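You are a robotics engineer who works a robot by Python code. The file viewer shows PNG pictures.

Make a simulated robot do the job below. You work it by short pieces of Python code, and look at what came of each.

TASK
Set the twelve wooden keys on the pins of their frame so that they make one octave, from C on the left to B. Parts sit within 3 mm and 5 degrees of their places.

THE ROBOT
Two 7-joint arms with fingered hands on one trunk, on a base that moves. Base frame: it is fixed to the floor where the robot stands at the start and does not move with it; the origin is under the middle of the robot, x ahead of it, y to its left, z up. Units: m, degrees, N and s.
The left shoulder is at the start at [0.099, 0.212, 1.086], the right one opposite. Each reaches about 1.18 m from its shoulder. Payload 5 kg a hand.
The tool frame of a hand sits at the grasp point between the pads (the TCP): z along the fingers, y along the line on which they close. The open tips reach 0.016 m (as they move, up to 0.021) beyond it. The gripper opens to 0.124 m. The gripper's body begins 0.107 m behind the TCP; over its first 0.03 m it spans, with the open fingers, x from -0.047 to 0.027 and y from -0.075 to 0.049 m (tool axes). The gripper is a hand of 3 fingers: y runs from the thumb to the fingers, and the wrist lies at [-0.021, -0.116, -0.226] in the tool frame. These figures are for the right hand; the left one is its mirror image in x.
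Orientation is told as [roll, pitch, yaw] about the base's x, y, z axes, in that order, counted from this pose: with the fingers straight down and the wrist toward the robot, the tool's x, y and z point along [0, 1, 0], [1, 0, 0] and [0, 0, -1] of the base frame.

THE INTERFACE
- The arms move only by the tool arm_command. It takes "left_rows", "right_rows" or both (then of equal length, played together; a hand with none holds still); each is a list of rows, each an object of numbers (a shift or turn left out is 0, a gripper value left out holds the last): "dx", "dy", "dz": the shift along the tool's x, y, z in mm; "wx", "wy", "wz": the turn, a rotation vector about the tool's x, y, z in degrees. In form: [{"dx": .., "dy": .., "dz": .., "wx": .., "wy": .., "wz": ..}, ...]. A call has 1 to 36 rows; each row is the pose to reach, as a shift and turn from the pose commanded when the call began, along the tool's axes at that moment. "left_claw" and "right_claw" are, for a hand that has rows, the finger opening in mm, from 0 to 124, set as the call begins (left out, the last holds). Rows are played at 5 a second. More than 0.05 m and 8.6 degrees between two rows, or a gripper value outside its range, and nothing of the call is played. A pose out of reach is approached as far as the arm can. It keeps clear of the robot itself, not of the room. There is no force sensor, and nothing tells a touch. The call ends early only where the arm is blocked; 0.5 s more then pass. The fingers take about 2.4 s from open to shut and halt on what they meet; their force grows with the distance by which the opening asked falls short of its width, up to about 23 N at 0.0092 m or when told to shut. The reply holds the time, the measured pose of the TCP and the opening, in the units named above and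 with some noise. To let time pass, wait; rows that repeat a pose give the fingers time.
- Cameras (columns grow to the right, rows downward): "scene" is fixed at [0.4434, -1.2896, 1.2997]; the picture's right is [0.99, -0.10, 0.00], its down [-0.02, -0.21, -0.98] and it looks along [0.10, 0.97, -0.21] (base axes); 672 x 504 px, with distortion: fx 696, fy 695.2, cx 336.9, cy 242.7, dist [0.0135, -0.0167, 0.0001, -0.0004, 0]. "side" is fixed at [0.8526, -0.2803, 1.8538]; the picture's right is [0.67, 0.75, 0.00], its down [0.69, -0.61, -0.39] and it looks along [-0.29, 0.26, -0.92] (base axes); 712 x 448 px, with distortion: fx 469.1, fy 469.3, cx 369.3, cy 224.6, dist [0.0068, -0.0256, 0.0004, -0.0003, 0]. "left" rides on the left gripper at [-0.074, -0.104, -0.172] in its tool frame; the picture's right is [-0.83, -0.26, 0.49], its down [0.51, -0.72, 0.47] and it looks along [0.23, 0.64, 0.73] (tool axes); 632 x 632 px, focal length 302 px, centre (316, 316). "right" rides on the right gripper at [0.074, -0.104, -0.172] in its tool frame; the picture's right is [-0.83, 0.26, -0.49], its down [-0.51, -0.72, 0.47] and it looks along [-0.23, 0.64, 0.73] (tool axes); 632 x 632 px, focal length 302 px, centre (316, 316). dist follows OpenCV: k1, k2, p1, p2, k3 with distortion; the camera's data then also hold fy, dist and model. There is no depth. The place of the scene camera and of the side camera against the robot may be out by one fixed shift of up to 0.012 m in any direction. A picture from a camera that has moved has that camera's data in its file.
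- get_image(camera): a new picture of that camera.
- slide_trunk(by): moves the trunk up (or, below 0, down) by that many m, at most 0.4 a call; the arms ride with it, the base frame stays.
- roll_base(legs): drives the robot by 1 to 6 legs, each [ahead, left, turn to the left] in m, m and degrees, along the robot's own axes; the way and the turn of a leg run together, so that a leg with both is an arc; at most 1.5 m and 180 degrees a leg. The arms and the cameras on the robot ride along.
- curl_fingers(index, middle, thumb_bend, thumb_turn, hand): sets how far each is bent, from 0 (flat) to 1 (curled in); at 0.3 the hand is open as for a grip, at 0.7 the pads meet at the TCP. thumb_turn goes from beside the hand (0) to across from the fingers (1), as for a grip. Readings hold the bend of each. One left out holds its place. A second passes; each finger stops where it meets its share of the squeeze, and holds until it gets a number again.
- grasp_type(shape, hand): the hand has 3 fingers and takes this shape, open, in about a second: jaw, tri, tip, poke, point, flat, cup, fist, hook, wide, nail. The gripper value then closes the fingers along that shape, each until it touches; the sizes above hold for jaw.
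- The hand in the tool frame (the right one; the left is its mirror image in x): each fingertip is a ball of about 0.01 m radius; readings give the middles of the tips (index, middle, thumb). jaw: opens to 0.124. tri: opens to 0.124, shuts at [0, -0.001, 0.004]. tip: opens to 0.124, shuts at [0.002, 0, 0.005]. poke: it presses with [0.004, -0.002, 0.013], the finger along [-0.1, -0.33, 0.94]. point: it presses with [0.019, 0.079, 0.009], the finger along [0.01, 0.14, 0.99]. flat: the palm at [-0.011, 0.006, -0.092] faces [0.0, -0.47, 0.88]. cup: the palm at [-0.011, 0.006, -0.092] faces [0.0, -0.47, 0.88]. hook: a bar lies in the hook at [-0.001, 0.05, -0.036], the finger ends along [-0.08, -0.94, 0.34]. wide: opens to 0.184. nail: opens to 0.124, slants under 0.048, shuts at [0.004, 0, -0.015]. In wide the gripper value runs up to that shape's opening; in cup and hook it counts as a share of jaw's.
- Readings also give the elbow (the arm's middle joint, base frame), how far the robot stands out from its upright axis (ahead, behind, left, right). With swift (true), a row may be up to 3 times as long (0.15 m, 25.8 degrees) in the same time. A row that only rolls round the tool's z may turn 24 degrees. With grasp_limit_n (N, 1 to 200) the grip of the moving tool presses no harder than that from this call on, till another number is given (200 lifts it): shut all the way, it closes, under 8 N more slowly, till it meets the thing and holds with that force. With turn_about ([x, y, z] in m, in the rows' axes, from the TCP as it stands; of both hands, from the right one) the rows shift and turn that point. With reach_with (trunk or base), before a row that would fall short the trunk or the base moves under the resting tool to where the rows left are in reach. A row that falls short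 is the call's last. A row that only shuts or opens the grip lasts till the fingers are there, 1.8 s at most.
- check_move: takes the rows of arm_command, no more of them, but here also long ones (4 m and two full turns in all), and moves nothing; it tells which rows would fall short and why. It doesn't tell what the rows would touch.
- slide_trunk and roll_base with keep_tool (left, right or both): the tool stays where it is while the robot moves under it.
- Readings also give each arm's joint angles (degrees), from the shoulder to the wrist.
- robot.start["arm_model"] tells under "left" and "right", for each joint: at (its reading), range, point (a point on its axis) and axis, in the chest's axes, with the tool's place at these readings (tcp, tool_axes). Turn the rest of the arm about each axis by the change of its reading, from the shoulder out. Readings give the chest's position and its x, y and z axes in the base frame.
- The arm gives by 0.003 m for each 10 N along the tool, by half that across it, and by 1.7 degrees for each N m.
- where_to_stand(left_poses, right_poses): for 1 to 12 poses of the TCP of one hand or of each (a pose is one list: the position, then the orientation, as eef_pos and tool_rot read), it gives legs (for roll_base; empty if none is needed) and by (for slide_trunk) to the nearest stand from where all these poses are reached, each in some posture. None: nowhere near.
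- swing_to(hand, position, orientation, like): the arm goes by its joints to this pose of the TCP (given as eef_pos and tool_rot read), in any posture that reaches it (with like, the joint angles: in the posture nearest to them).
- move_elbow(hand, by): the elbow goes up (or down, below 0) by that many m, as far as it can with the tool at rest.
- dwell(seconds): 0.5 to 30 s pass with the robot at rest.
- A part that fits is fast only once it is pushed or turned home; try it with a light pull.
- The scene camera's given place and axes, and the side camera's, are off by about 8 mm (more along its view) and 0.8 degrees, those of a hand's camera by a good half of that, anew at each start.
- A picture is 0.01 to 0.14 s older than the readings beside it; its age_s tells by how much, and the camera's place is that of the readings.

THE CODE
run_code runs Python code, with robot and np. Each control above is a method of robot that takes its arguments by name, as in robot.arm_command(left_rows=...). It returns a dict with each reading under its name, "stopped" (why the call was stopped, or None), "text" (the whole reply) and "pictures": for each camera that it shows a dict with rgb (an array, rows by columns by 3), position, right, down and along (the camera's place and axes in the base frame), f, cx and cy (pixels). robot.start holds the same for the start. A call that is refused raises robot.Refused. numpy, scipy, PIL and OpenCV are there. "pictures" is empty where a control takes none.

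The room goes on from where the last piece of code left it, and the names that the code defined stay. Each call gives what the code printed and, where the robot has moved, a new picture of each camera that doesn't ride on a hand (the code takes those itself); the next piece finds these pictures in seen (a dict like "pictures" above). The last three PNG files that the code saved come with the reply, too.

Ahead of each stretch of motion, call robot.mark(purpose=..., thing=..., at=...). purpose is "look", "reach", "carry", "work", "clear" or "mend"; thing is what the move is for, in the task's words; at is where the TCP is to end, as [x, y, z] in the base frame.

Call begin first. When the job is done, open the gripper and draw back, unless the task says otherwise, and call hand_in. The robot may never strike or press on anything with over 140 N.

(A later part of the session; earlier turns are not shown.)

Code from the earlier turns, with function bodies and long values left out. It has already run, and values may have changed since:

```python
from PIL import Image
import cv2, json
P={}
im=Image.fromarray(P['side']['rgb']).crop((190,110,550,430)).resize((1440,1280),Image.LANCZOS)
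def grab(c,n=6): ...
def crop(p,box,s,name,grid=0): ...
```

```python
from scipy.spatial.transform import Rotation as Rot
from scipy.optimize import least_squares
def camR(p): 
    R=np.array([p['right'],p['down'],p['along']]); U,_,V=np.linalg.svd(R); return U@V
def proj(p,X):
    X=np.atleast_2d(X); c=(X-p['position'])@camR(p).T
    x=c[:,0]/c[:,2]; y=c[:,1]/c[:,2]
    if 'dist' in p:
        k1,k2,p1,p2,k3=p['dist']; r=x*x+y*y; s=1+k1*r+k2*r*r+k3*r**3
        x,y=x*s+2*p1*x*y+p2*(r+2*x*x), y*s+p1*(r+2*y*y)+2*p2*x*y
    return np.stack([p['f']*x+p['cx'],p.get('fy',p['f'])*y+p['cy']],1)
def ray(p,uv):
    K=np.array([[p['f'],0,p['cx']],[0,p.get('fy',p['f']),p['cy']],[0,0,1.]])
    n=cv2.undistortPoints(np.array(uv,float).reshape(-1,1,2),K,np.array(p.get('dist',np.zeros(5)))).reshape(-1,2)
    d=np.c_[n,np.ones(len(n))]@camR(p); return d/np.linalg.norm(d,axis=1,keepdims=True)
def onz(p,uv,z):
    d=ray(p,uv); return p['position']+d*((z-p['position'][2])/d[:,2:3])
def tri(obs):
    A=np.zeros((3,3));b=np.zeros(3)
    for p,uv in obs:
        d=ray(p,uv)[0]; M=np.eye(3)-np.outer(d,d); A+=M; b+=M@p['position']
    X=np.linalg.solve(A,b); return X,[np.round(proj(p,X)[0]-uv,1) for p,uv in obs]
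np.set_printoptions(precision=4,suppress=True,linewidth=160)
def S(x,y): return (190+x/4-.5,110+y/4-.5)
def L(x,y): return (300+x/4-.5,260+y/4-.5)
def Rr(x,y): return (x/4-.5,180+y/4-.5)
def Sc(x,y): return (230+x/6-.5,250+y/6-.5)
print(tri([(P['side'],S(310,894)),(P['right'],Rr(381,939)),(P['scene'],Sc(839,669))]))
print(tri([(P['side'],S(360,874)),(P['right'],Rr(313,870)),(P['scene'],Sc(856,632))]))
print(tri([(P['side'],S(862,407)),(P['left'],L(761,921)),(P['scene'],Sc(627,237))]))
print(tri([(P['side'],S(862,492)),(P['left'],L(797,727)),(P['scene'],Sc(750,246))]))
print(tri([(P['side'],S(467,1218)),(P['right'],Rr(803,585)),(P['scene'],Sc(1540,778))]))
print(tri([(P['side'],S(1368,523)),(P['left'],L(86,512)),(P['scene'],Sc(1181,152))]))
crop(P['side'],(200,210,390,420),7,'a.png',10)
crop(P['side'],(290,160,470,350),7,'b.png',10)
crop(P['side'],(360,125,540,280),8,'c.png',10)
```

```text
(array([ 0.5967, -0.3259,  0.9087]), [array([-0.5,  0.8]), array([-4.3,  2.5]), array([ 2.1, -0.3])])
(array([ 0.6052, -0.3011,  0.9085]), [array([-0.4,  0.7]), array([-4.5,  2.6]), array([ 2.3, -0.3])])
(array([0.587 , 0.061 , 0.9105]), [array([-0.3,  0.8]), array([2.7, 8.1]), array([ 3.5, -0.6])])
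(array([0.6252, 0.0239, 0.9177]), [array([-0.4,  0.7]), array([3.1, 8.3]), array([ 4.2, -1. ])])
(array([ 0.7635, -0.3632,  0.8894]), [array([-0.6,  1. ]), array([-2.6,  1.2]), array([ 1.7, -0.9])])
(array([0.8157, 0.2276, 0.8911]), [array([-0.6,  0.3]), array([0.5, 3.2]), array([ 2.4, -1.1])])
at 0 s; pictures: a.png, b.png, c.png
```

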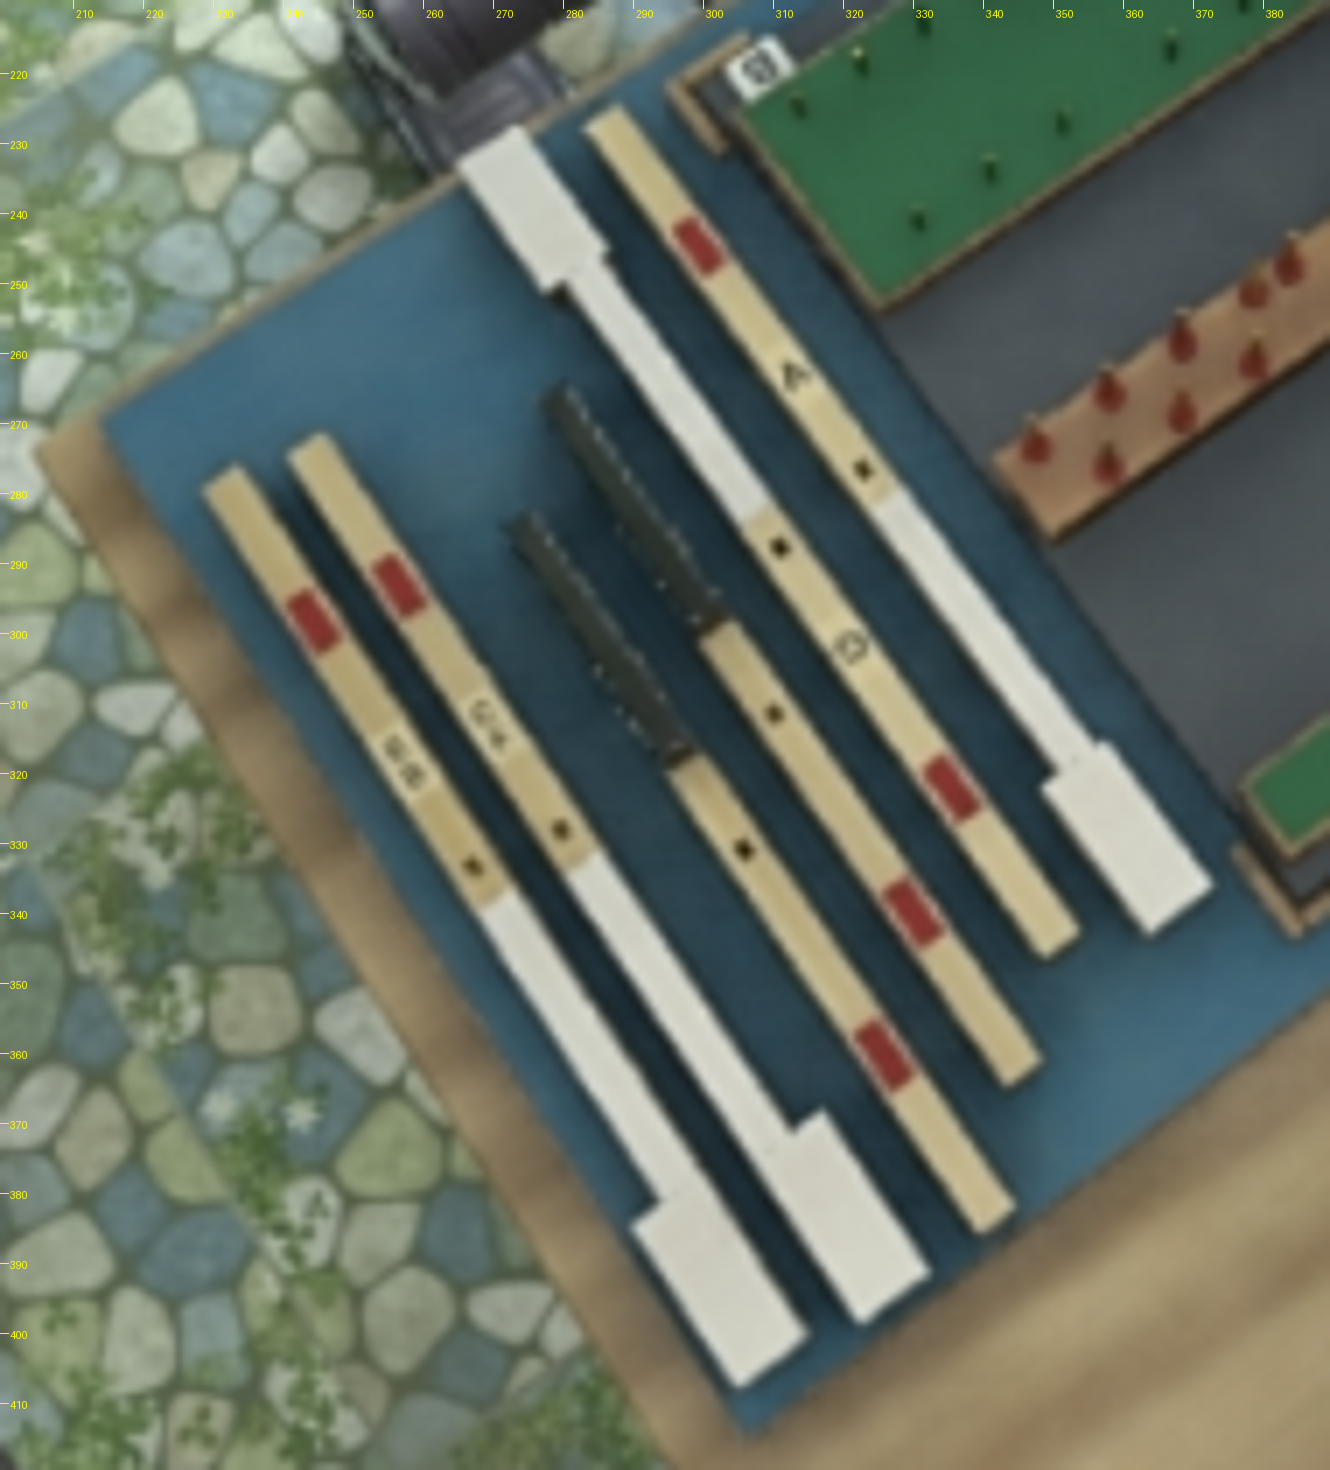

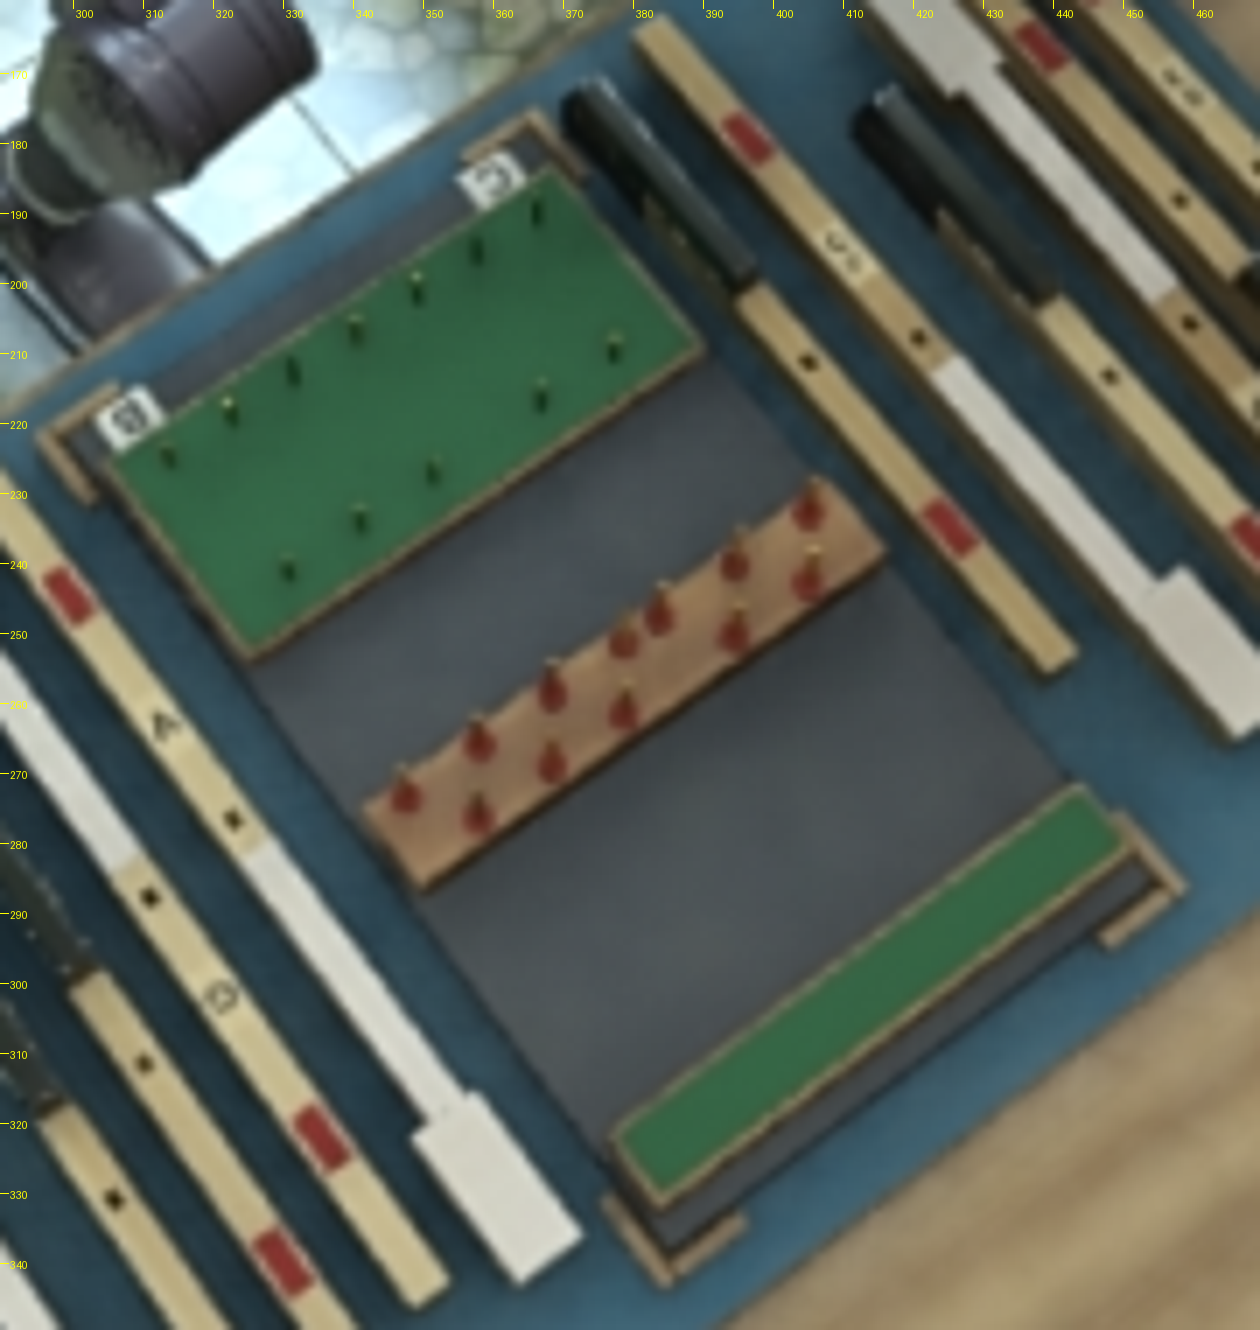

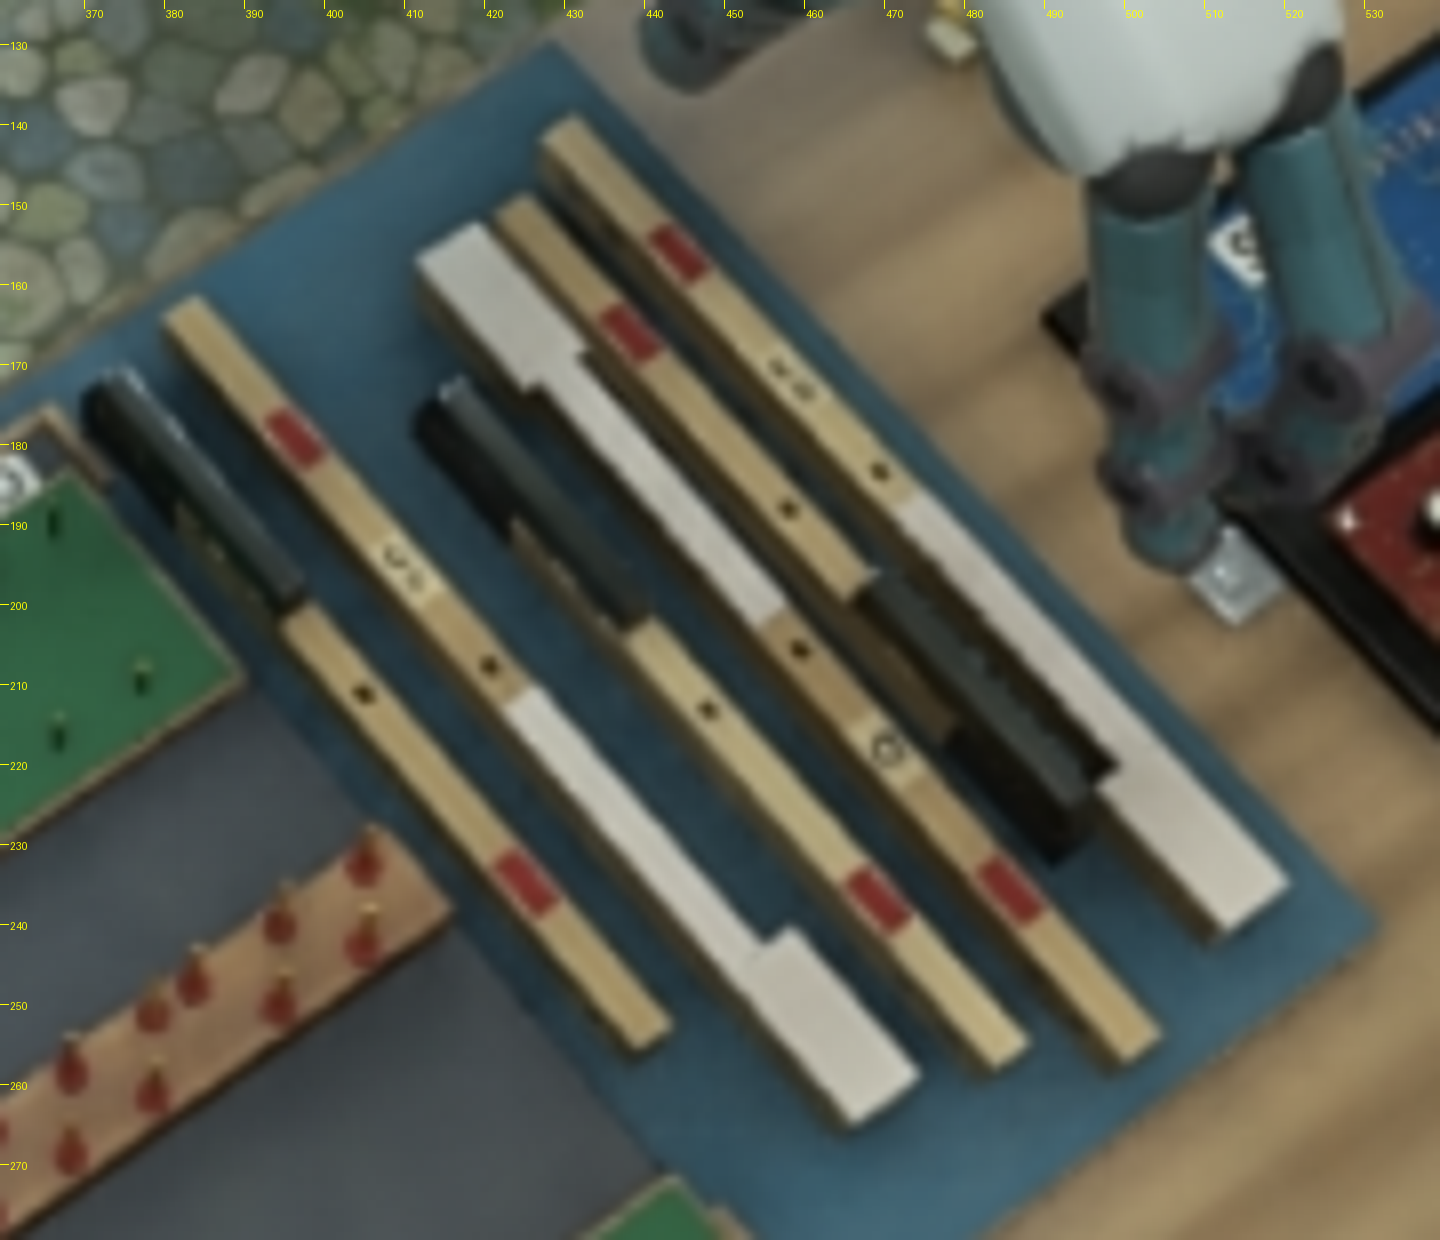

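```python
def dark_c(p,uv,r=3):
    g=p['rgb'].astype(float).sum(2); u,v=uv
    for _ in range(3):
        iu,iv=int(round(u)),int(round(v)); w=g[iv-r:iv+r+1,iu-r:iu+r+1]
        yy,xx=np.mgrid[iv-r:iv+r+1,iu-r:iu+r+1]
        m=np.hypot(xx-u,yy-v)<=r*0.75
        lo=w[m].min(); hi=np.percentile(w,75)
        W=np.clip(lo+0.7*(hi-lo)-w,0,None)*m
        u,v=(W*xx).sum()/W.sum(),(W*yy).sum()/W.sum()
    return np.array([u,v])
def red_c(p,uv,r=8):
    a=p['rgb'].astype(float); red=(a[...,0]-a[...,1])/(a[...,0]+a[...,1]+20)
    gg=a[...,1]
    iu,iv=int(round(uv[0])),int(round(uv[1]))
    y0,x0=max(iv-r,0),max(iu-r,0)
    w=red[y0:iv+r+1,x0:iu+r+1]; pk=red[iv-1:iv+2,iu-1:iu+2].max()
    W=np.clip((w-0.45*pk)/(0.3*pk),0,1)
    n,lab=cv2.connectedComponents((W>0).astype(np.uint8)); W=W*(lab==lab[iv-y0,iu-x0])
    yy,xx=np.mgrid[y0:y0+w.shape[0],x0:x0+w.shape[1]]
    return np.array([(W*xx).sum()/W.sum(),(W*yy).sum()/W.sum()])
def Sa(x,y): return (200+x/7-.5,210+y/7-.5)
def Sb(x,y): return (290+x/7-.5,160+y/7-.5)
def Sd(x,y): return (360+x/8-.5,125+y/8-.5)
OBS=[] # (view, name, uv, sigma)
def add(v,n,uv,s=0.3): OBS.append((v,n,np.array(uv,float),s))
holes={'side':dict(R6=Sa(473,866),R5=Sa(561,830),R4=Sa(744,849),R3=Sa(775,713),R2=Sa(780,547),R1=Sa(863,470),L6=Sd(364,694),L5=Sd(490,666),L4=Sd(708,710),L3=Sd(800,650),L2=Sd(789,509),L1=Sd(880,471)),
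 'left':dict(L6=L(761,921),L5=L(623,898),L4=L(440,781),L3=L(351,806),L2=L(314,941)),
 'right':dict(R6=Rr(381,939),R5=Rr(313,870),R4=Rr(293,692),R3=Rr(103,709))}
reds={'side':dict(R6=Sa(313,622),R5=Sa(399,586),R4=Sa(884,1056),R3=Sa(913,914),R2=Sa(951,789),R1=Sa(699,247),L6=Sd(527,884),L5=Sd(295,438),L4=Sd(879,900),L3=Sd(1010,890),L2=Sd(631,335),L1=Sd(678,254)),
 'left':dict(L6=L(640,678),L5=L(787,1282),L4=L(366,582),L3=L(277,563),L2=L(389,1211),L1=L(316,1283)),
 'right':dict(R6=Rr(57,1288),R4=Rr(480,528),R3=Rr(326,534),R2=Rr(168,528))}
for v in holes:
    for k,uv in holes[v].items(): add(v,'h'+k,dark_c(P[v],uv))
    for k,uv in reds[v].items(): add(v,'r'+k,red_c(P[v],uv,6 if v=='side' else 18))
for k,uv in dict(R6=Sc(839,669),R5=Sc(856,632),R1=Sc(695,465),L6=Sc(627,237)).items(): add('scene','h'+k,uv,.4)
for k,uv in dict(R6=Sc(484,668),R5=Sc(509,630),R4=Sc(1247,572),R3=Sc(1130,535),R2=Sc(1036,500),R1=Sc(385,461),L4=Sc(988,179),L3=Sc(1035,156),L2=Sc(503,137)).items(): add('scene','r'+k,uv,.4)
NOTES=['C','C#','D','D#','E','F','F#','G','G#','A','A#','B']
ws=dict(zip(NOTES,[(808,513),(807,585),(734,566),(734,636),(659,618),(623,643),(624,714),(552,694),(552,767),(479,744),(479,817),(405,798)]))
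wl=dict(zip(NOTES,[(797,728),(812,652),(899,696),(911,618),(1005,661),(1057,646),(1064,568),(1165,611),(1170,532),(1278,575),(1281,494)]))
tl=dict(zip(NOTES,[(792,711),(808,629),(901,677),(913,595),(1014,639),(1069,622),(1076,539),(1184,584),(1188,500),(1306,545),(1308,459)]))
for k in ws: add('side','w'+k,Sb(*ws[k]),.5)
for k in wl: add('left','w'+k,L(*wl[k]),.5); add('left','t'+k,L(*tl[k]),.5)
add('scene','wB',Sc(783,389),.5); add('scene','wA#',Sc(840,375),.5); add('scene','wC',Sc(750,246),.7);add('scene','wC#',Sc(809,259),.7)
add('side','mFR',Sa(100,424),.6); add('scene','mFR',Sc(70,779),.6)
add('side','mBR',Sa(750,1437),.6); add('scene','mBR',Sc(1540,776),.6); add('right','mBR',Rr(803,585),.6)
add('side','mBL',Sd(1381,925),.6); add('scene','mBL',Sc(1183,152),1); add('left','mBL',L(86,512),.6)
add('side','mFL',Sd(550,38),.6); add('scene','mFL',Sc(240,152),.6)
def adj(p,x):
    q=dict(p); R=camR(p); R2=Rot.from_rotvec(np.radians(x[3:6])).as_matrix()@R
    q['position']=p['position']+x[:3]/1000; q['right'],q['down'],q['along']=R2; return q
names=sorted({n for v,n,_,_ in OBS if sum(1 for o in OBS if o[1]==n)>1})
X0=np.array([tri([(P[v],uv) for v,m,uv,_ in OBS if m==n])[0] for n in names])
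views=['scene','side','left','right']
def res(x):
    C={v:adj(P[v],x[6*i:6*i+6]) for i,v in enumerate(views)}
    zk=x[24]; X=x[25:].reshape(-1,3); r=[]
    for v,n,uv,s in OBS:
        if n in names: r+=list((proj(C[v],X[names.index(n)])[0]-uv)/s)
    for i,v in enumerate(views):
        sp,sr=(8,.5) if i<2 else (2.7,.27)
        r+=list(x[6*i:6*i+3]/sp)+list(x[6*i+3:6*i+6]/sr)
    for n,Xi in zip(names,X):
        if n[0] in'hr': r.append((Xi[2]-zk)/0.0004)
    return np.array(r)
sol=least_squares(res,np.r_[np.zeros(24),.908,X0.ravel()],loss='soft_l1',x_scale=np.r_[np.ones(24),np.ones(1+X0.size)*.001])
print(sol.cost,sol.x[:24].reshape(4,6),sol.x[24])
C0={v:adj(P[v],sol.x[6*i:6*i+6]) for i,v in enumerate(views)}
W0=dict(zip(names,sol.x[25:].reshape(-1,3)))
for n in names: print(n,W0[n],[(v,np.round(proj(C0[v],W0[n])[0]-uv,1)) for v,m,uv,_ in OBS if m==n])
def ortho(p,z,xr,yr,res=0.0005):
    xs=np.arange(xr[1],xr[0],-res); ys=np.arange(yr[1],yr[0],-res)
    XX,YY=np.meshgrid(xs,ys,indexing='ij')
    pts=np.c_[XX.ravel(),YY.ravel(),np.full(XX.size,z)]
    uv=proj(p,pts); uv[(pts-p['position'])@p['along']<0.01]=-10
    uv=uv.reshape(XX.shape+(2,)).astype(np.float32)
    im=Image.fromarray(cv2.remap(p['rgb'],uv[...,0],uv[...,1],cv2.INTER_CUBIC))
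    from PIL import ImageDraw
    d=ImageDraw.Draw(im)
    for x in np.arange(np.ceil(xr[0]/.02)*.02,xr[1],.02):
        Y=(xr[1]-x)/res; d.line([(0,Y),(8,Y)],fill=(255,255,0)); d.text((10,Y-5),'%.2f'%x,fill=(255,255,0))
    for y in np.arange(np.ceil(yr[0]/.02)*.02,yr[1],.02):
        X=(yr[1]-y)/res; d.line([(X,0),(X,8)],fill=(255,255,0)); d.text((X-10,10),'%.2f'%y,fill=(255,255,0))
    return im
ortho(C0['side'],sol.x[24],(.40,.84),(-.38,.28),.0004).save('a.png')
crop(P['scene'],(320,60,520,250),6,'b.png',10)
```

```text
8.743368914824451 [[ 0.1816 -0.6584  3.0704  0.0826 -0.4572  0.1556]
 [ 6.1272 -0.1374  0.2285  0.0808  0.1482 -0.0254]
 [-2.5396 -0.4737  0.3212 -0.0481 -0.0793 -0.3596]
 [ 1.4466  0.5692 -0.6932 -0.2301 -0.0076  0.1215]] 0.9103233290706009
hL2 [0.6302 0.1879 0.9104] [('side', array([0. , 0.2])), ('left', array([-0. ,  0.1]))]
hL3 [0.6623 0.159  0.9103] [('side', array([-0.,  0.])), ('left', array([-0.,  0.]))]
hL4 [0.658  0.1271 0.9103] [('side', array([-0.1, -0.1])), ('left', array([-0. , -0.1]))]
hL5 [0.6089 0.0915 0.9103] [('side', array([0.1, 0.1])), ('left', array([0., 0.]))]
hL6 [0.5916 0.0598 0.9103] [('side', array([-0. , -0.1])), ('left', array([ 0. , -0.1])), ('scene', array([-0., -0.]))]
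hR1 [ 0.5861 -0.1708  0.9101] [('side', array([-0.1,  0. ])), ('scene', array([ 0.1, -0.4]))]
hR3 [ 0.6258 -0.2363  0.9103] [('side', array([0. , 0.1])), ('right', array([-0.,  0.]))]
hR4 [ 0.65   -0.2671  0.9103] [('side', array([-0.,  0.])), ('right', array([-0., -0.]))]
hR5 [ 0.6109 -0.3027  0.9102] [('side', array([-0.,  0.])), ('right', array([-0.,  0.])), ('scene', array([ 0.1, -0.3]))]
hR6 [ 0.6024 -0.3275  0.9102] [('side', array([-0.1, -0. ])), ('right', array([ 0., -0.])), ('scene', array([-0. , -0.1]))]
mBL [0.8219 0.2277 0.8885] [('side', array([-0.2,  0.1])), ('scene', array([-1.2,  0.4])), ('left', array([-0.3, -0.2]))]
mBR [ 0.7701 -0.3643  0.8899] [('side', array([ 0.1, -0.1])), ('scene', array([-0.2,  0.1])), ('right', array([ 0.2, -0.1]))]
mFL [0.4647 0.2592 0.8902] [('side', array([0., 0.])), ('scene', array([-0., -0.]))]
mFR [ 0.4135 -0.3329  0.8914] [('side', array([-0.2, -0.3])), ('scene', array([0.2, 0.1]))]
rL1 [0.5507 0.2239 0.9103] [('side', array([-0.1, -0.1])), ('left', array([-0., -0.]))]
rL2 [0.5602 0.1946 0.9104] [('side', array([-0., -0.])), ('left', array([-0., -0.])), ('scene', array([-0.1,  0.1]))]
rL3 [0.75   0.1496 0.9103] [('side', array([0., 0.])), ('left', array([-0., -0.])), ('scene', array([-0.1,  0.1]))]
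rL4 [0.7279 0.1209 0.9103] [('side', array([-0.,  0.])), ('left', array([0. , 0.1])), ('scene', array([ 0.3, -0. ]))]
rL5 [0.5208 0.0996 0.9103] [('side', array([-0.1, -0.1])), ('left', array([-0., -0.]))]
rL6 [0.6614 0.0538 0.9103] [('side', array([ 0., -0.])), ('left', array([0., 0.]))]
rR1 [ 0.4982 -0.163   0.9105] [('side', array([0.1, 0.1])), ('scene', array([-0.1,  0.2]))]
rR2 [ 0.6761 -0.2118  0.9104] [('side', array([0.1, 0.1])), ('right', array([-0. ,  0.1])), ('scene', array([ 0. , -0.1]))]
rR3 [ 0.6956 -0.2424  0.9104] [('side', array([0., 0.])), ('right', array([-0.,  0.])), ('scene', array([0.1, 0.1]))]
rR4 [ 0.72   -0.2732  0.9104] [('side', array([-0. , -0.1])), ('right', array([ 0., -0.])), ('scene', array([0.1, 0.1]))]
rR5 [ 0.5229 -0.2947  0.9104] [('side', array([0.1, 0. ])), ('scene', array([-0.1,  0.1]))]
rR6 [ 0.5146 -0.3195  0.9104] [('side', array([ 0. , -0.1])), ('right', array([ 0., -0.])), ('scene', array([-0.2,  0.1]))]
wA [ 0.6191 -0.1018  0.9177] [('side', array([0.1, 0. ])), ('left', array([0., 0.]))]
wA# [ 0.636  -0.1171  0.9173] [('side', array([-0.1,  0.2])), ('left', array([-0.1,  0. ])), ('scene', array([-0.1, -0.1]))]
wB [ 0.6171 -0.1292  0.9174] [('side', array([0. , 0.1])), ('scene', array([-0.1, -0. ]))]
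wC [0.6304 0.0223 0.917 ] [('side', array([0., 0.])), ('left', array([0.1, 0.2])), ('scene', array([ 1. , -0.1]))]
wC# [0.6471 0.0064 0.9165] [('side', array([ 0.1, -0.1])), ('left', array([0.1, 0.1])), ('scene', array([0.7, 0. ]))]
wD [ 0.6279 -0.0063  0.9168] [('side', array([0., 0.])), ('left', array([0., 0.]))]
wD# [ 0.6446 -0.0219  0.9175] [('side', array([0., 0.])), ('left', array([0., 0.]))]
wE [ 0.6255 -0.0348  0.9176] [('side', array([0.1, 0. ])), ('left', array([0.1, 0. ]))]
wF [ 0.624  -0.0481  0.9169] [('side', array([0.1, 0. ])), ('left', array([0.1, 0. ]))]
wF# [ 0.6407 -0.0631  0.9168] [('side', array([0., 0.])), ('left', array([0., 0.]))]
wG [ 0.6217 -0.0751  0.9171] [('side', array([0., 0.])), ('left', array([0., 0.]))]
wG# [ 0.6384 -0.0903  0.9165] [('side', array([-0.1, -0. ])), ('left', array([-0., -0.]))]
at 0 s; pictures: a.png, b.png
```

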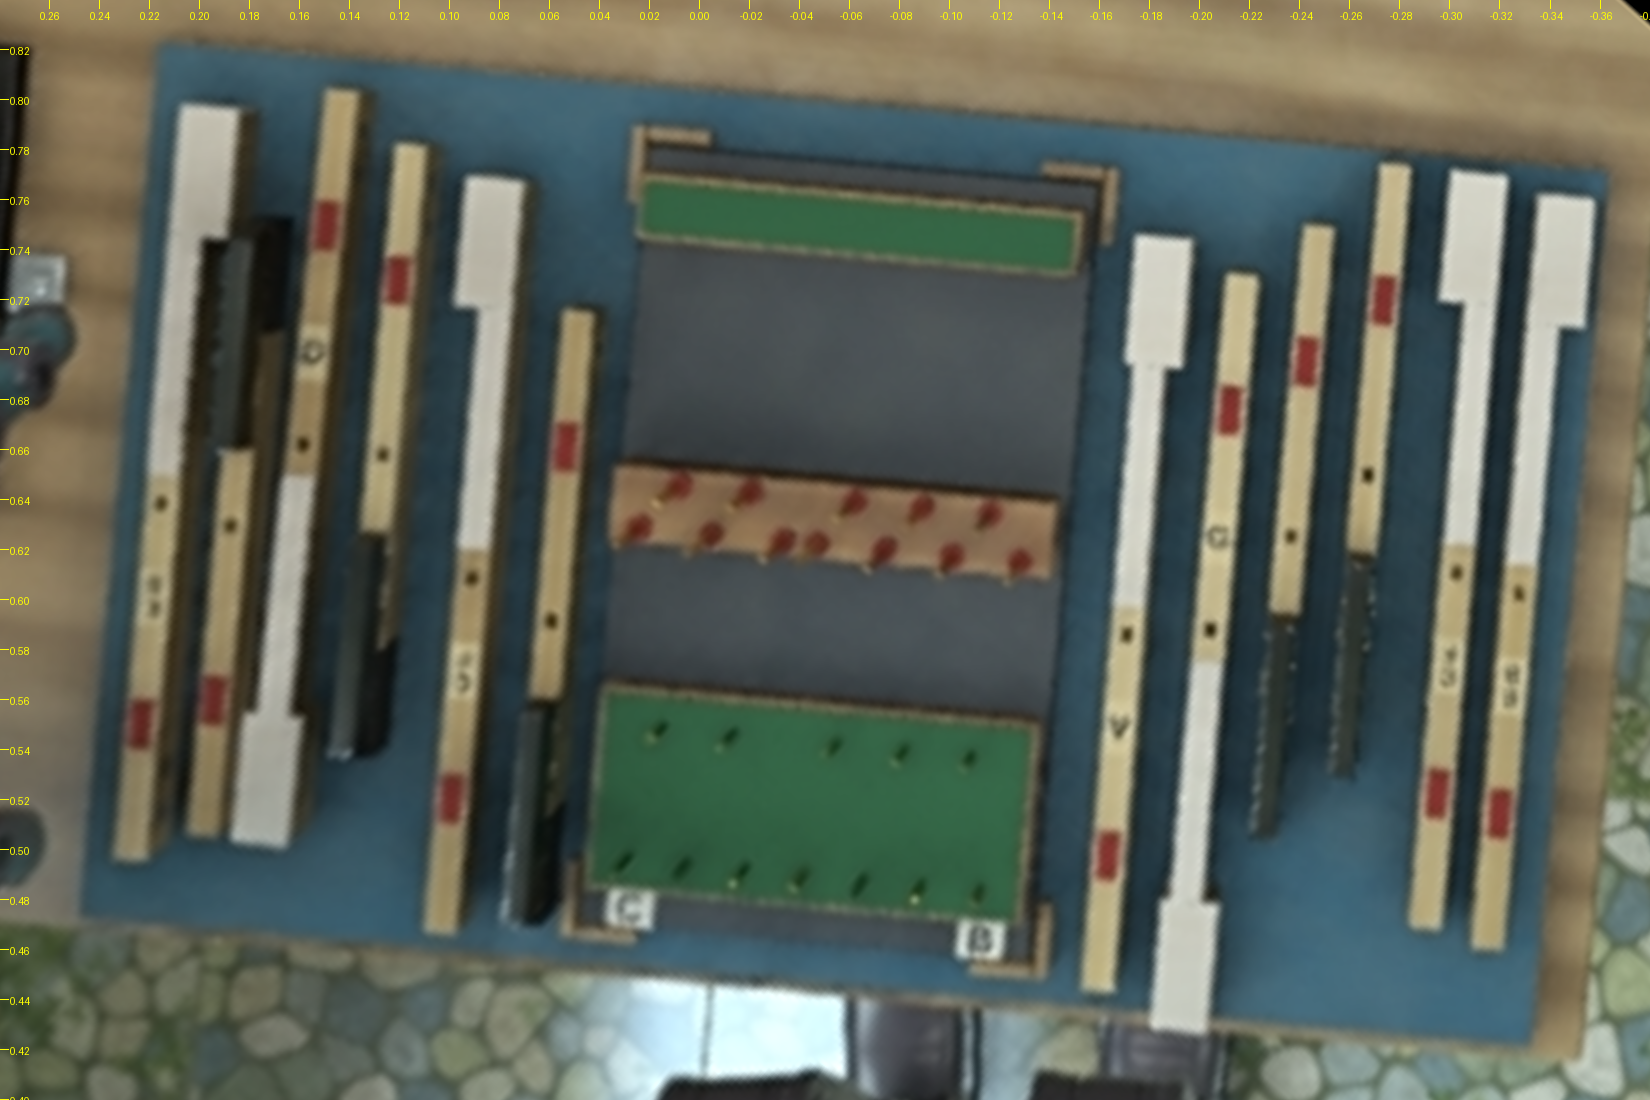

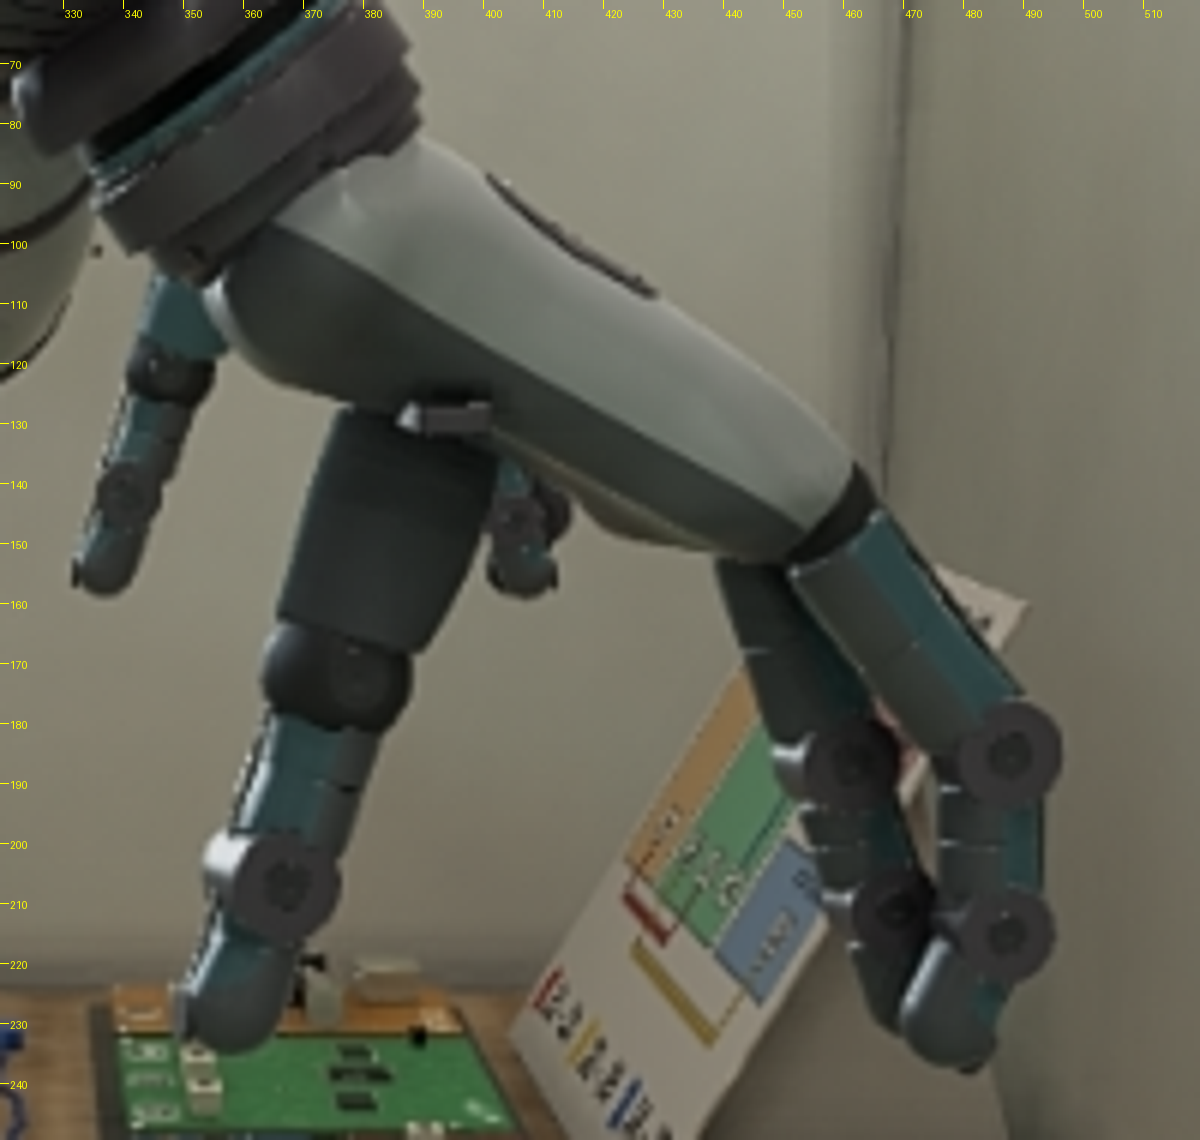

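```python
ang=[]
for k in ['L2','L3','L4','L5','L6','R1','R3','R4','R5','R6']:
    d=W0['r'+k]-W0['h'+k]; a=np.degrees(np.arctan(d[1]/d[0])); print(k,round(a,2),round(np.linalg.norm(d)*1000,1)); ang.append(a)
BY=np.radians(-5.05); BU=np.array([np.cos(BY),np.sin(BY),0]); BV=np.array([-np.sin(BY),np.cos(BY),0])
BO=np.mean([W0['wC'],W0['wB']],0)*[1,1,0]
def tob(X): X=np.atleast_2d(X)-BO; return np.c_[X@BU,X@BV,X[:,2]]*1000
def fromb(u,v,z): return BO+BU*u/1000+BV*v/1000+np.array([0,0,z/1000])
for n in NOTES: print(n,tob(W0['w'+n])[0].round(1))
for k in holes['side']:
    h=onz(C0['side'],[o[2] for o in OBS if o[0]=='side' and o[1]=='h'+k][0],.9103); r_=onz(C0['side'],[o[2] for o in OBS if o[0]=='side' and o[1]=='r'+k][0],.9103)
    print(k,tob(h)[0].round(1),tob(r_)[0].round(1))
# pin heights from left cam
for n in tl:
    uv=np.array(L(*tl[n])); f=lambda z: proj(C0['left'],np.r_[W0['w'+n][:2],z[0]])[0]-uv
    s=least_squares(f,[.94]); print(n,s.x,s.fun.round(1))
crop(P['scene'],(260,270,380,335),13,'a.png',5)
crop(P['scene'],(340,270,460,335),13,'b.png',5)
crop(P['scene'],(235,320,490,390),6.5,'c.png',10)
```

```text
L2 -5.42 70.3
L3 -6.13 88.3
L4 -5.06 70.2
L5 -5.25 88.5
L6 -4.89 70.0
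R1 -5.09 88.3
R3 -4.96 70.1
R4 -5.01 70.2
R5 -5.18 88.3
R6 -5.2 88.2
C [ -0.   76.1 917. ]
C# [ 17.9  61.6 916.5]
D [ -0.   47.3 916.8]
D# [ 18.   33.3 917.5]
E [  0.1  18.7 917.6]
F [ -0.2   5.3 916.9]
F# [ 17.7  -8.1 916.8]
G [ -0.2 -21.7 917.1]
G# [ 17.8 -35.4 916.5]
A [ -0.4 -48.6 917.7]
A# [ 17.8 -62.3 917.3]
B [  0.  -76.1 917.4]
R6 [   3.  -274.7  910.3] [ -85.2 -274.8  910.3]
R5 [   9.1 -249.3  910.3] [ -79.4 -249.3  910.3]
R4 [  44.9 -210.4  910.3] [ 115.3 -210.5  910.3]
R3 [  17.9 -181.9  910.3] [  88.1 -181.9  910.3]
R2 [ -22.2 -153.1  910.3] [  65.9 -153.1  910.3]
R1 [ -27.  -120.1  910.3] [-115.7 -120.2  910.3]
L6 [-41.7 109.8 910.3] [ 28.  110.1 910.3]
L5 [-27.8 143.  910.3] [-115.9  143.4  910.3]
L4 [ 18.6 182.8 910.3] [ 88.5 182.9 910.3]
L3 [ 19.7 215.  910.3] [107.9 213.3 910.3]
L2 [-15.2 241.3 910.3] [-85.1 241.5 910.3]
L1 [ -8.8 269.5 910.3] [-97.  269.9 910.3]
C [0.9468] [-0.  0.]
C# [0.9478] [-0.1  0. ]
D [0.9448] [-0.2 -0. ]
D# [0.945] [-0. -0.]
E [0.9462] [-0.2 -0.1]
F [0.946] [0. 0.]
F# [0.9461] [0.1 0. ]
G [0.9458] [0.1 0.1]
G# [0.9451] [0.3 0.2]
A [0.9464] [0. 0.]
A# [0.9461] [0.1 0.1]
at 0 s; pictures: a.png, b.png, c.png
```

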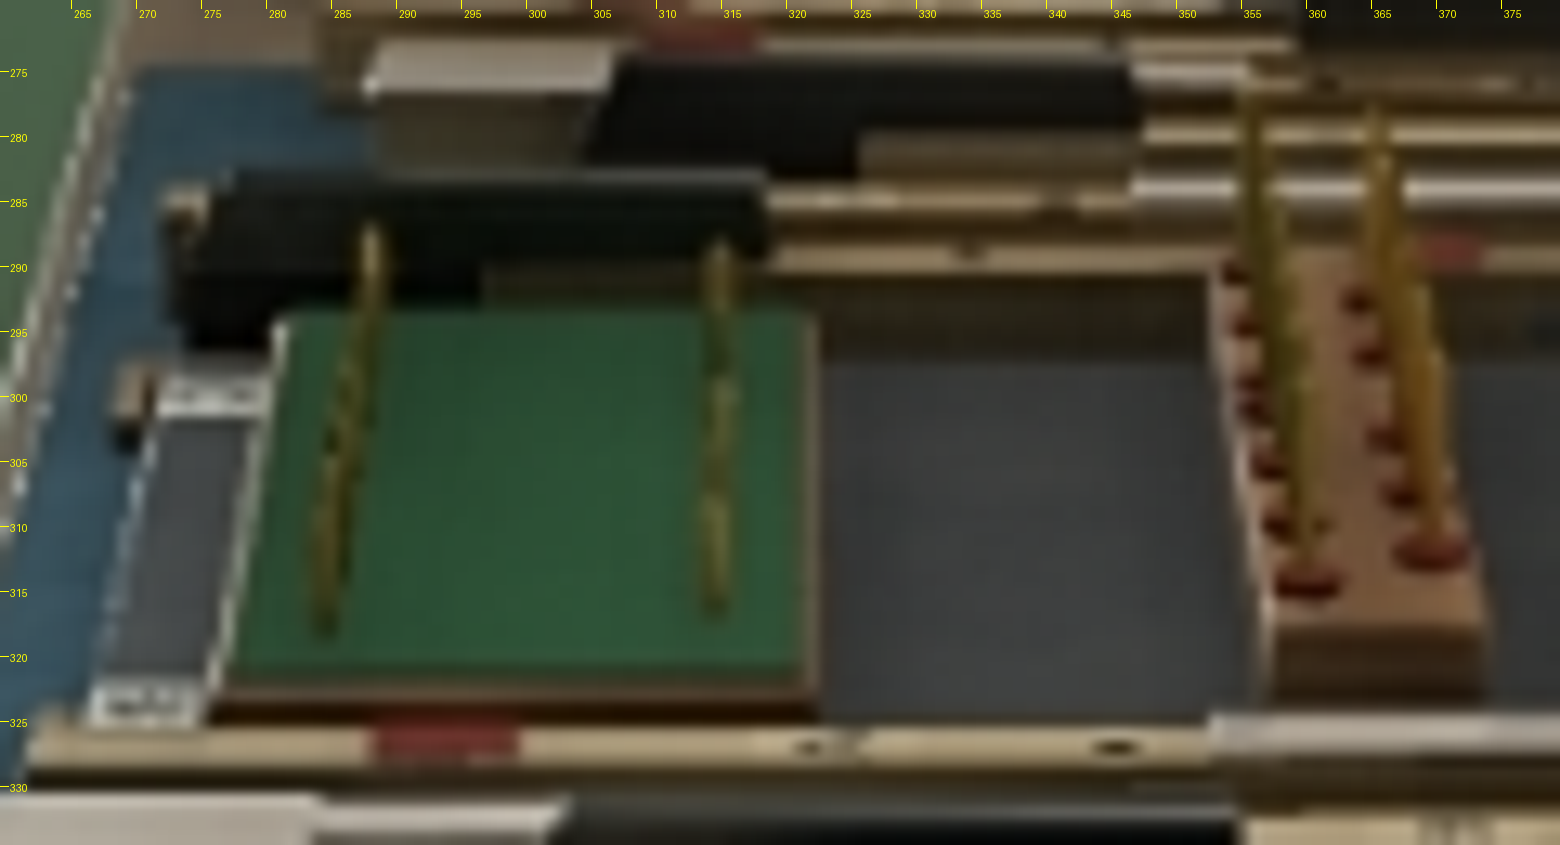

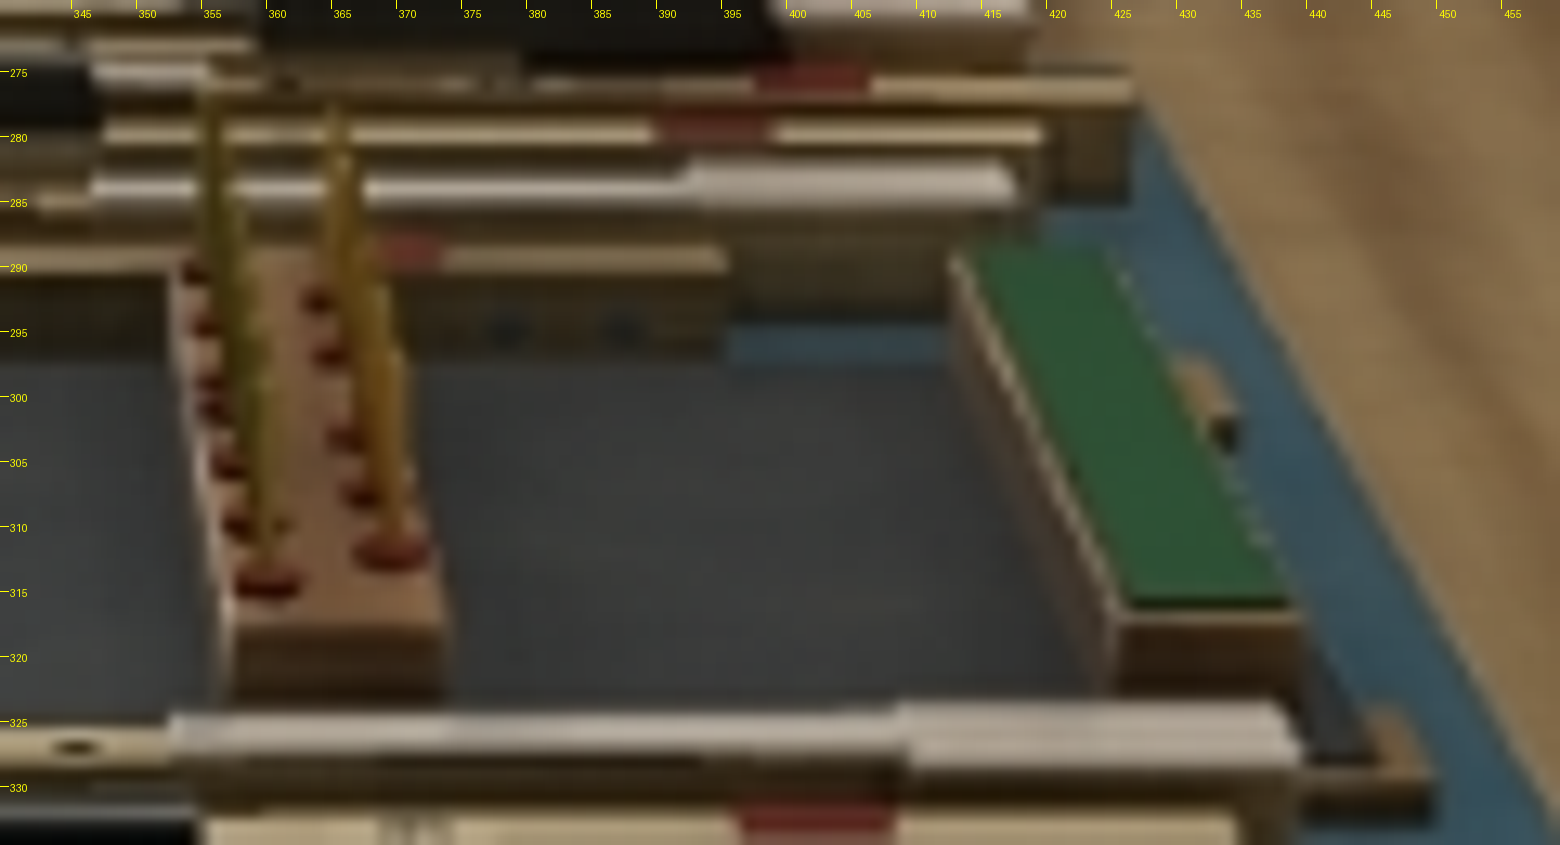

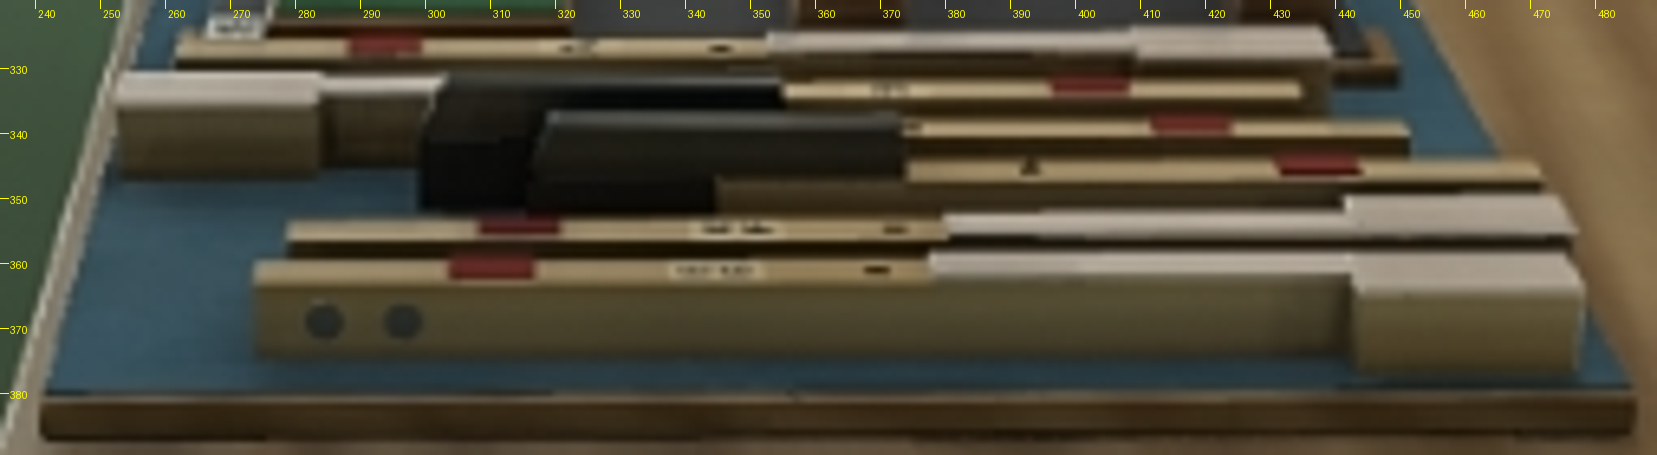

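```python
def A1(x,y): return (260+x/13-.5,270+y/13-.5)
def B1(x,y): return (340+x/13-.5,270+y/13-.5)
def C1(x,y): return (235+x/6.5-.5,320+y/6.5-.5)
def T(obs):
    X,e=tri([(C0[v],uv) for v,uv in obs]); return tob(X)[0].round(1),e
def onv(p,uv,v):
    d=ray(p,uv)[0]; t=(v/1000-(p['position']-BO)@BV)/(d@BV); return tob(p['position']+t*d)[0].round(1)
print('C front top',T([('left',L(1160,1331)),('scene',A1(372,232)),('side',Sb(537,198))]))
print('C# front top',T([('left',L(1039,1036)),('scene',A1(721,245)),('side',Sb(615,335))]))
print('B front base',T([('scene',A1(326,635)),('side',Sb(169,465))]))
print('A# front base',T([('scene',A1(715,612)),('side',Sb(288,579))]))
print('front rail corner RB',T([('scene',A1(818,688)),('side',Sb(253,655))]))
print('back felt corner RF',T([('scene',B1(1127,597)),('side',Sb(622,1135)),('right',Rr(112,277))]))
print('pin top C',onv(C0['scene'],A1(1250,88),76),'C#',onv(C0['scene'],A1(1375,105),61.6))
print('R6 rear top/bot',onv(C0['scene'],C1(255,284),-281),onv(C0['scene'],C1(256,355),-281))
print('R6 head',onv(C0['scene'],C1(1352,296),-291),onv(C0['scene'],C1(1353,374),-291),onv(C0['scene'],C1(1584,294),-291))
print('R4 black',[onv(C0['scene'],C1(*a),v) for a,v in [((548,128),-214.5),((903,127),-214.5),((905,180),-216.5),((530,180),-216.5),((716,180),-216.5)]])
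for nm,pts in dict(R6head=[(632,1225),(738,1388),(808,1335)],R5head=[(822,1110),(931,1274),(862,1325)],R2head=[(457,163),(518,125),(610,250),(542,293)],R1head=[(1041,787),(1104,740),(1214,885),(1150,936)],R6tail=[(202,491),(240,464)],R4tail=[(982,1236),(1017,1208)]).items():
    print(nm,tob(onz(C0['side'],[Sa(*a) for a in pts],.9115 if 'head' in nm else .9103)).round(1).tolist())
R0=np.array([[0,1,0],[1,0,0],[0,0,-1.]]).T
def toolR(rpy): return Rot.from_euler('xyz',rpy,degrees=True).as_matrix()@R0
for h in ['left','right']:
    R=toolR(robot.start[h+'_tool_rot']); print(h,R.T@(P[h]['position']-robot.start[h+'_eef_pos']),camR(P[h])@R)
for h,pts in dict(right=[(.59,-.17),(.6,-.33),(.65,-.05),(.55,0.02)],left=[(.6,.09),(.62,.22),(.65,-.05)]).items():
    for x,y in pts:
        for yaw in (85,-95):
            r=robot.where_to_stand(**{h+'_poses':[[x,y,.91,0,0,yaw],[x,y,1.0,0,0,yaw]]})
            print(h,x,y,yaw,r['text'][:200] if 'text' in r else r)
```

```text
C front top (array([-133.2,   71.4,  925.1]), [array([ 0., -0.]), array([-0.2, -0.1]), array([0.1, 0.1])])
C# front top (array([-80.2,  62.1, 925.6]), [array([0. , 0.3]), array([-0. , -0.1]), array([0. , 0.1])])
B front base (array([-133.4,  -71.2,  909. ]), [array([-0.2, -0.1]), array([0.1, 0.2])])
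A# front base (array([-80.4, -63.1, 909.3]), [array([-0.1, -0. ]), array([0. , 0.1])])
front rail corner RB (array([-66.9, -85.4, 906.1]), [array([-0.4, -0.2]), array([0.2, 0.3])])
back felt corner RF (array([117.2, -85.1, 917.6]), [array([0.7, 0.2]), array([-0.4, -0. ]), array([-1.3, -0.3])])
pin top C [ -0.1  76.  946. ] C# [ 17.9  61.6 947.2]
R6 rear top/bot [-138.7 -281.   909.8] [-138.7 -281.   892.6]
R6 head [ 109.4 -291.   909.6] [ 110.3 -291.   890.8] [ 162.  -291.   909.8]
R4 black [array([ -72.3, -214.5,  922.3]), array([  13.4, -214.5,  922.2]), array([  13.9, -216.5,  909.4]), array([ -76.7, -216.5,  909.9]), array([ -31.8, -216.5,  909.6])]
R6head [[111.2, -291.0, 911.5], [162.9, -290.7, 911.5], [163.1, -268.2, 911.5]]
R5head [[117.2, -232.6, 911.5], [170.1, -232.9, 911.5], [169.7, -255.2, 911.5]]
R2head [[-182.7, -165.2, 911.5], [-182.2, -143.3, 911.5], [-130.4, -142.8, 911.5], [-131.0, -166.9, 911.5]]
R1head [[81.1, -132.4, 911.5], [81.0, -110.1, 911.5], [132.8, -109.3, 911.5], [133.4, -132.2, 911.5]]
R6tail [[-139.1, -281.1, 910.3], [-139.6, -267.8, 910.3]]
R4tail [[170.3, -216.2, 910.3], [170.1, -204.3, 910.3]]
left [-0.0757 -0.103  -0.1725] [[-0.8308 -0.2605  0.4918]
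 [ 0.5057 -0.7223  0.4718]
 [ 0.2323  0.6407  0.7318]]
right [ 0.0743 -0.1053 -0.1742] [[-0.8309  0.2607 -0.4915]
 [-0.5054 -0.7231  0.4708]
 [-0.2326  0.6396  0.7326]]
right 0.59 -0.17 85 legs: []
by: 0.0
right 0.59 -0.17 -95 legs: []
by: 0.0
right 0.6 -0.33 85 legs: []
by: 0.0
right 0.6 -0.33 -95 legs: []
by: 0.0
right 0.65 -0.05 85 legs: []
by: 0.0
right 0.65 -0.05 -95 legs: []
by: 0.1
right 0.55 0.02 85 legs: []
by: 0.0
right 0.55 0.02 -95 legs: []
by: 0.0
left 0.6 0.09 85 legs: []
by: 0.0
left 0.6 0.09 -95 legs: []
by: 0.0
left 0.62 0.22 85 legs: []
by: 0.0
left 0.62 0.22 -95 legs: []
by: 0.0
left 0.65 -0.05 85 legs: []
by: 0.0
left 0.65 -0.05 -95 legs: []
by: 0.0
at 0 s; pictures: scene, side
```

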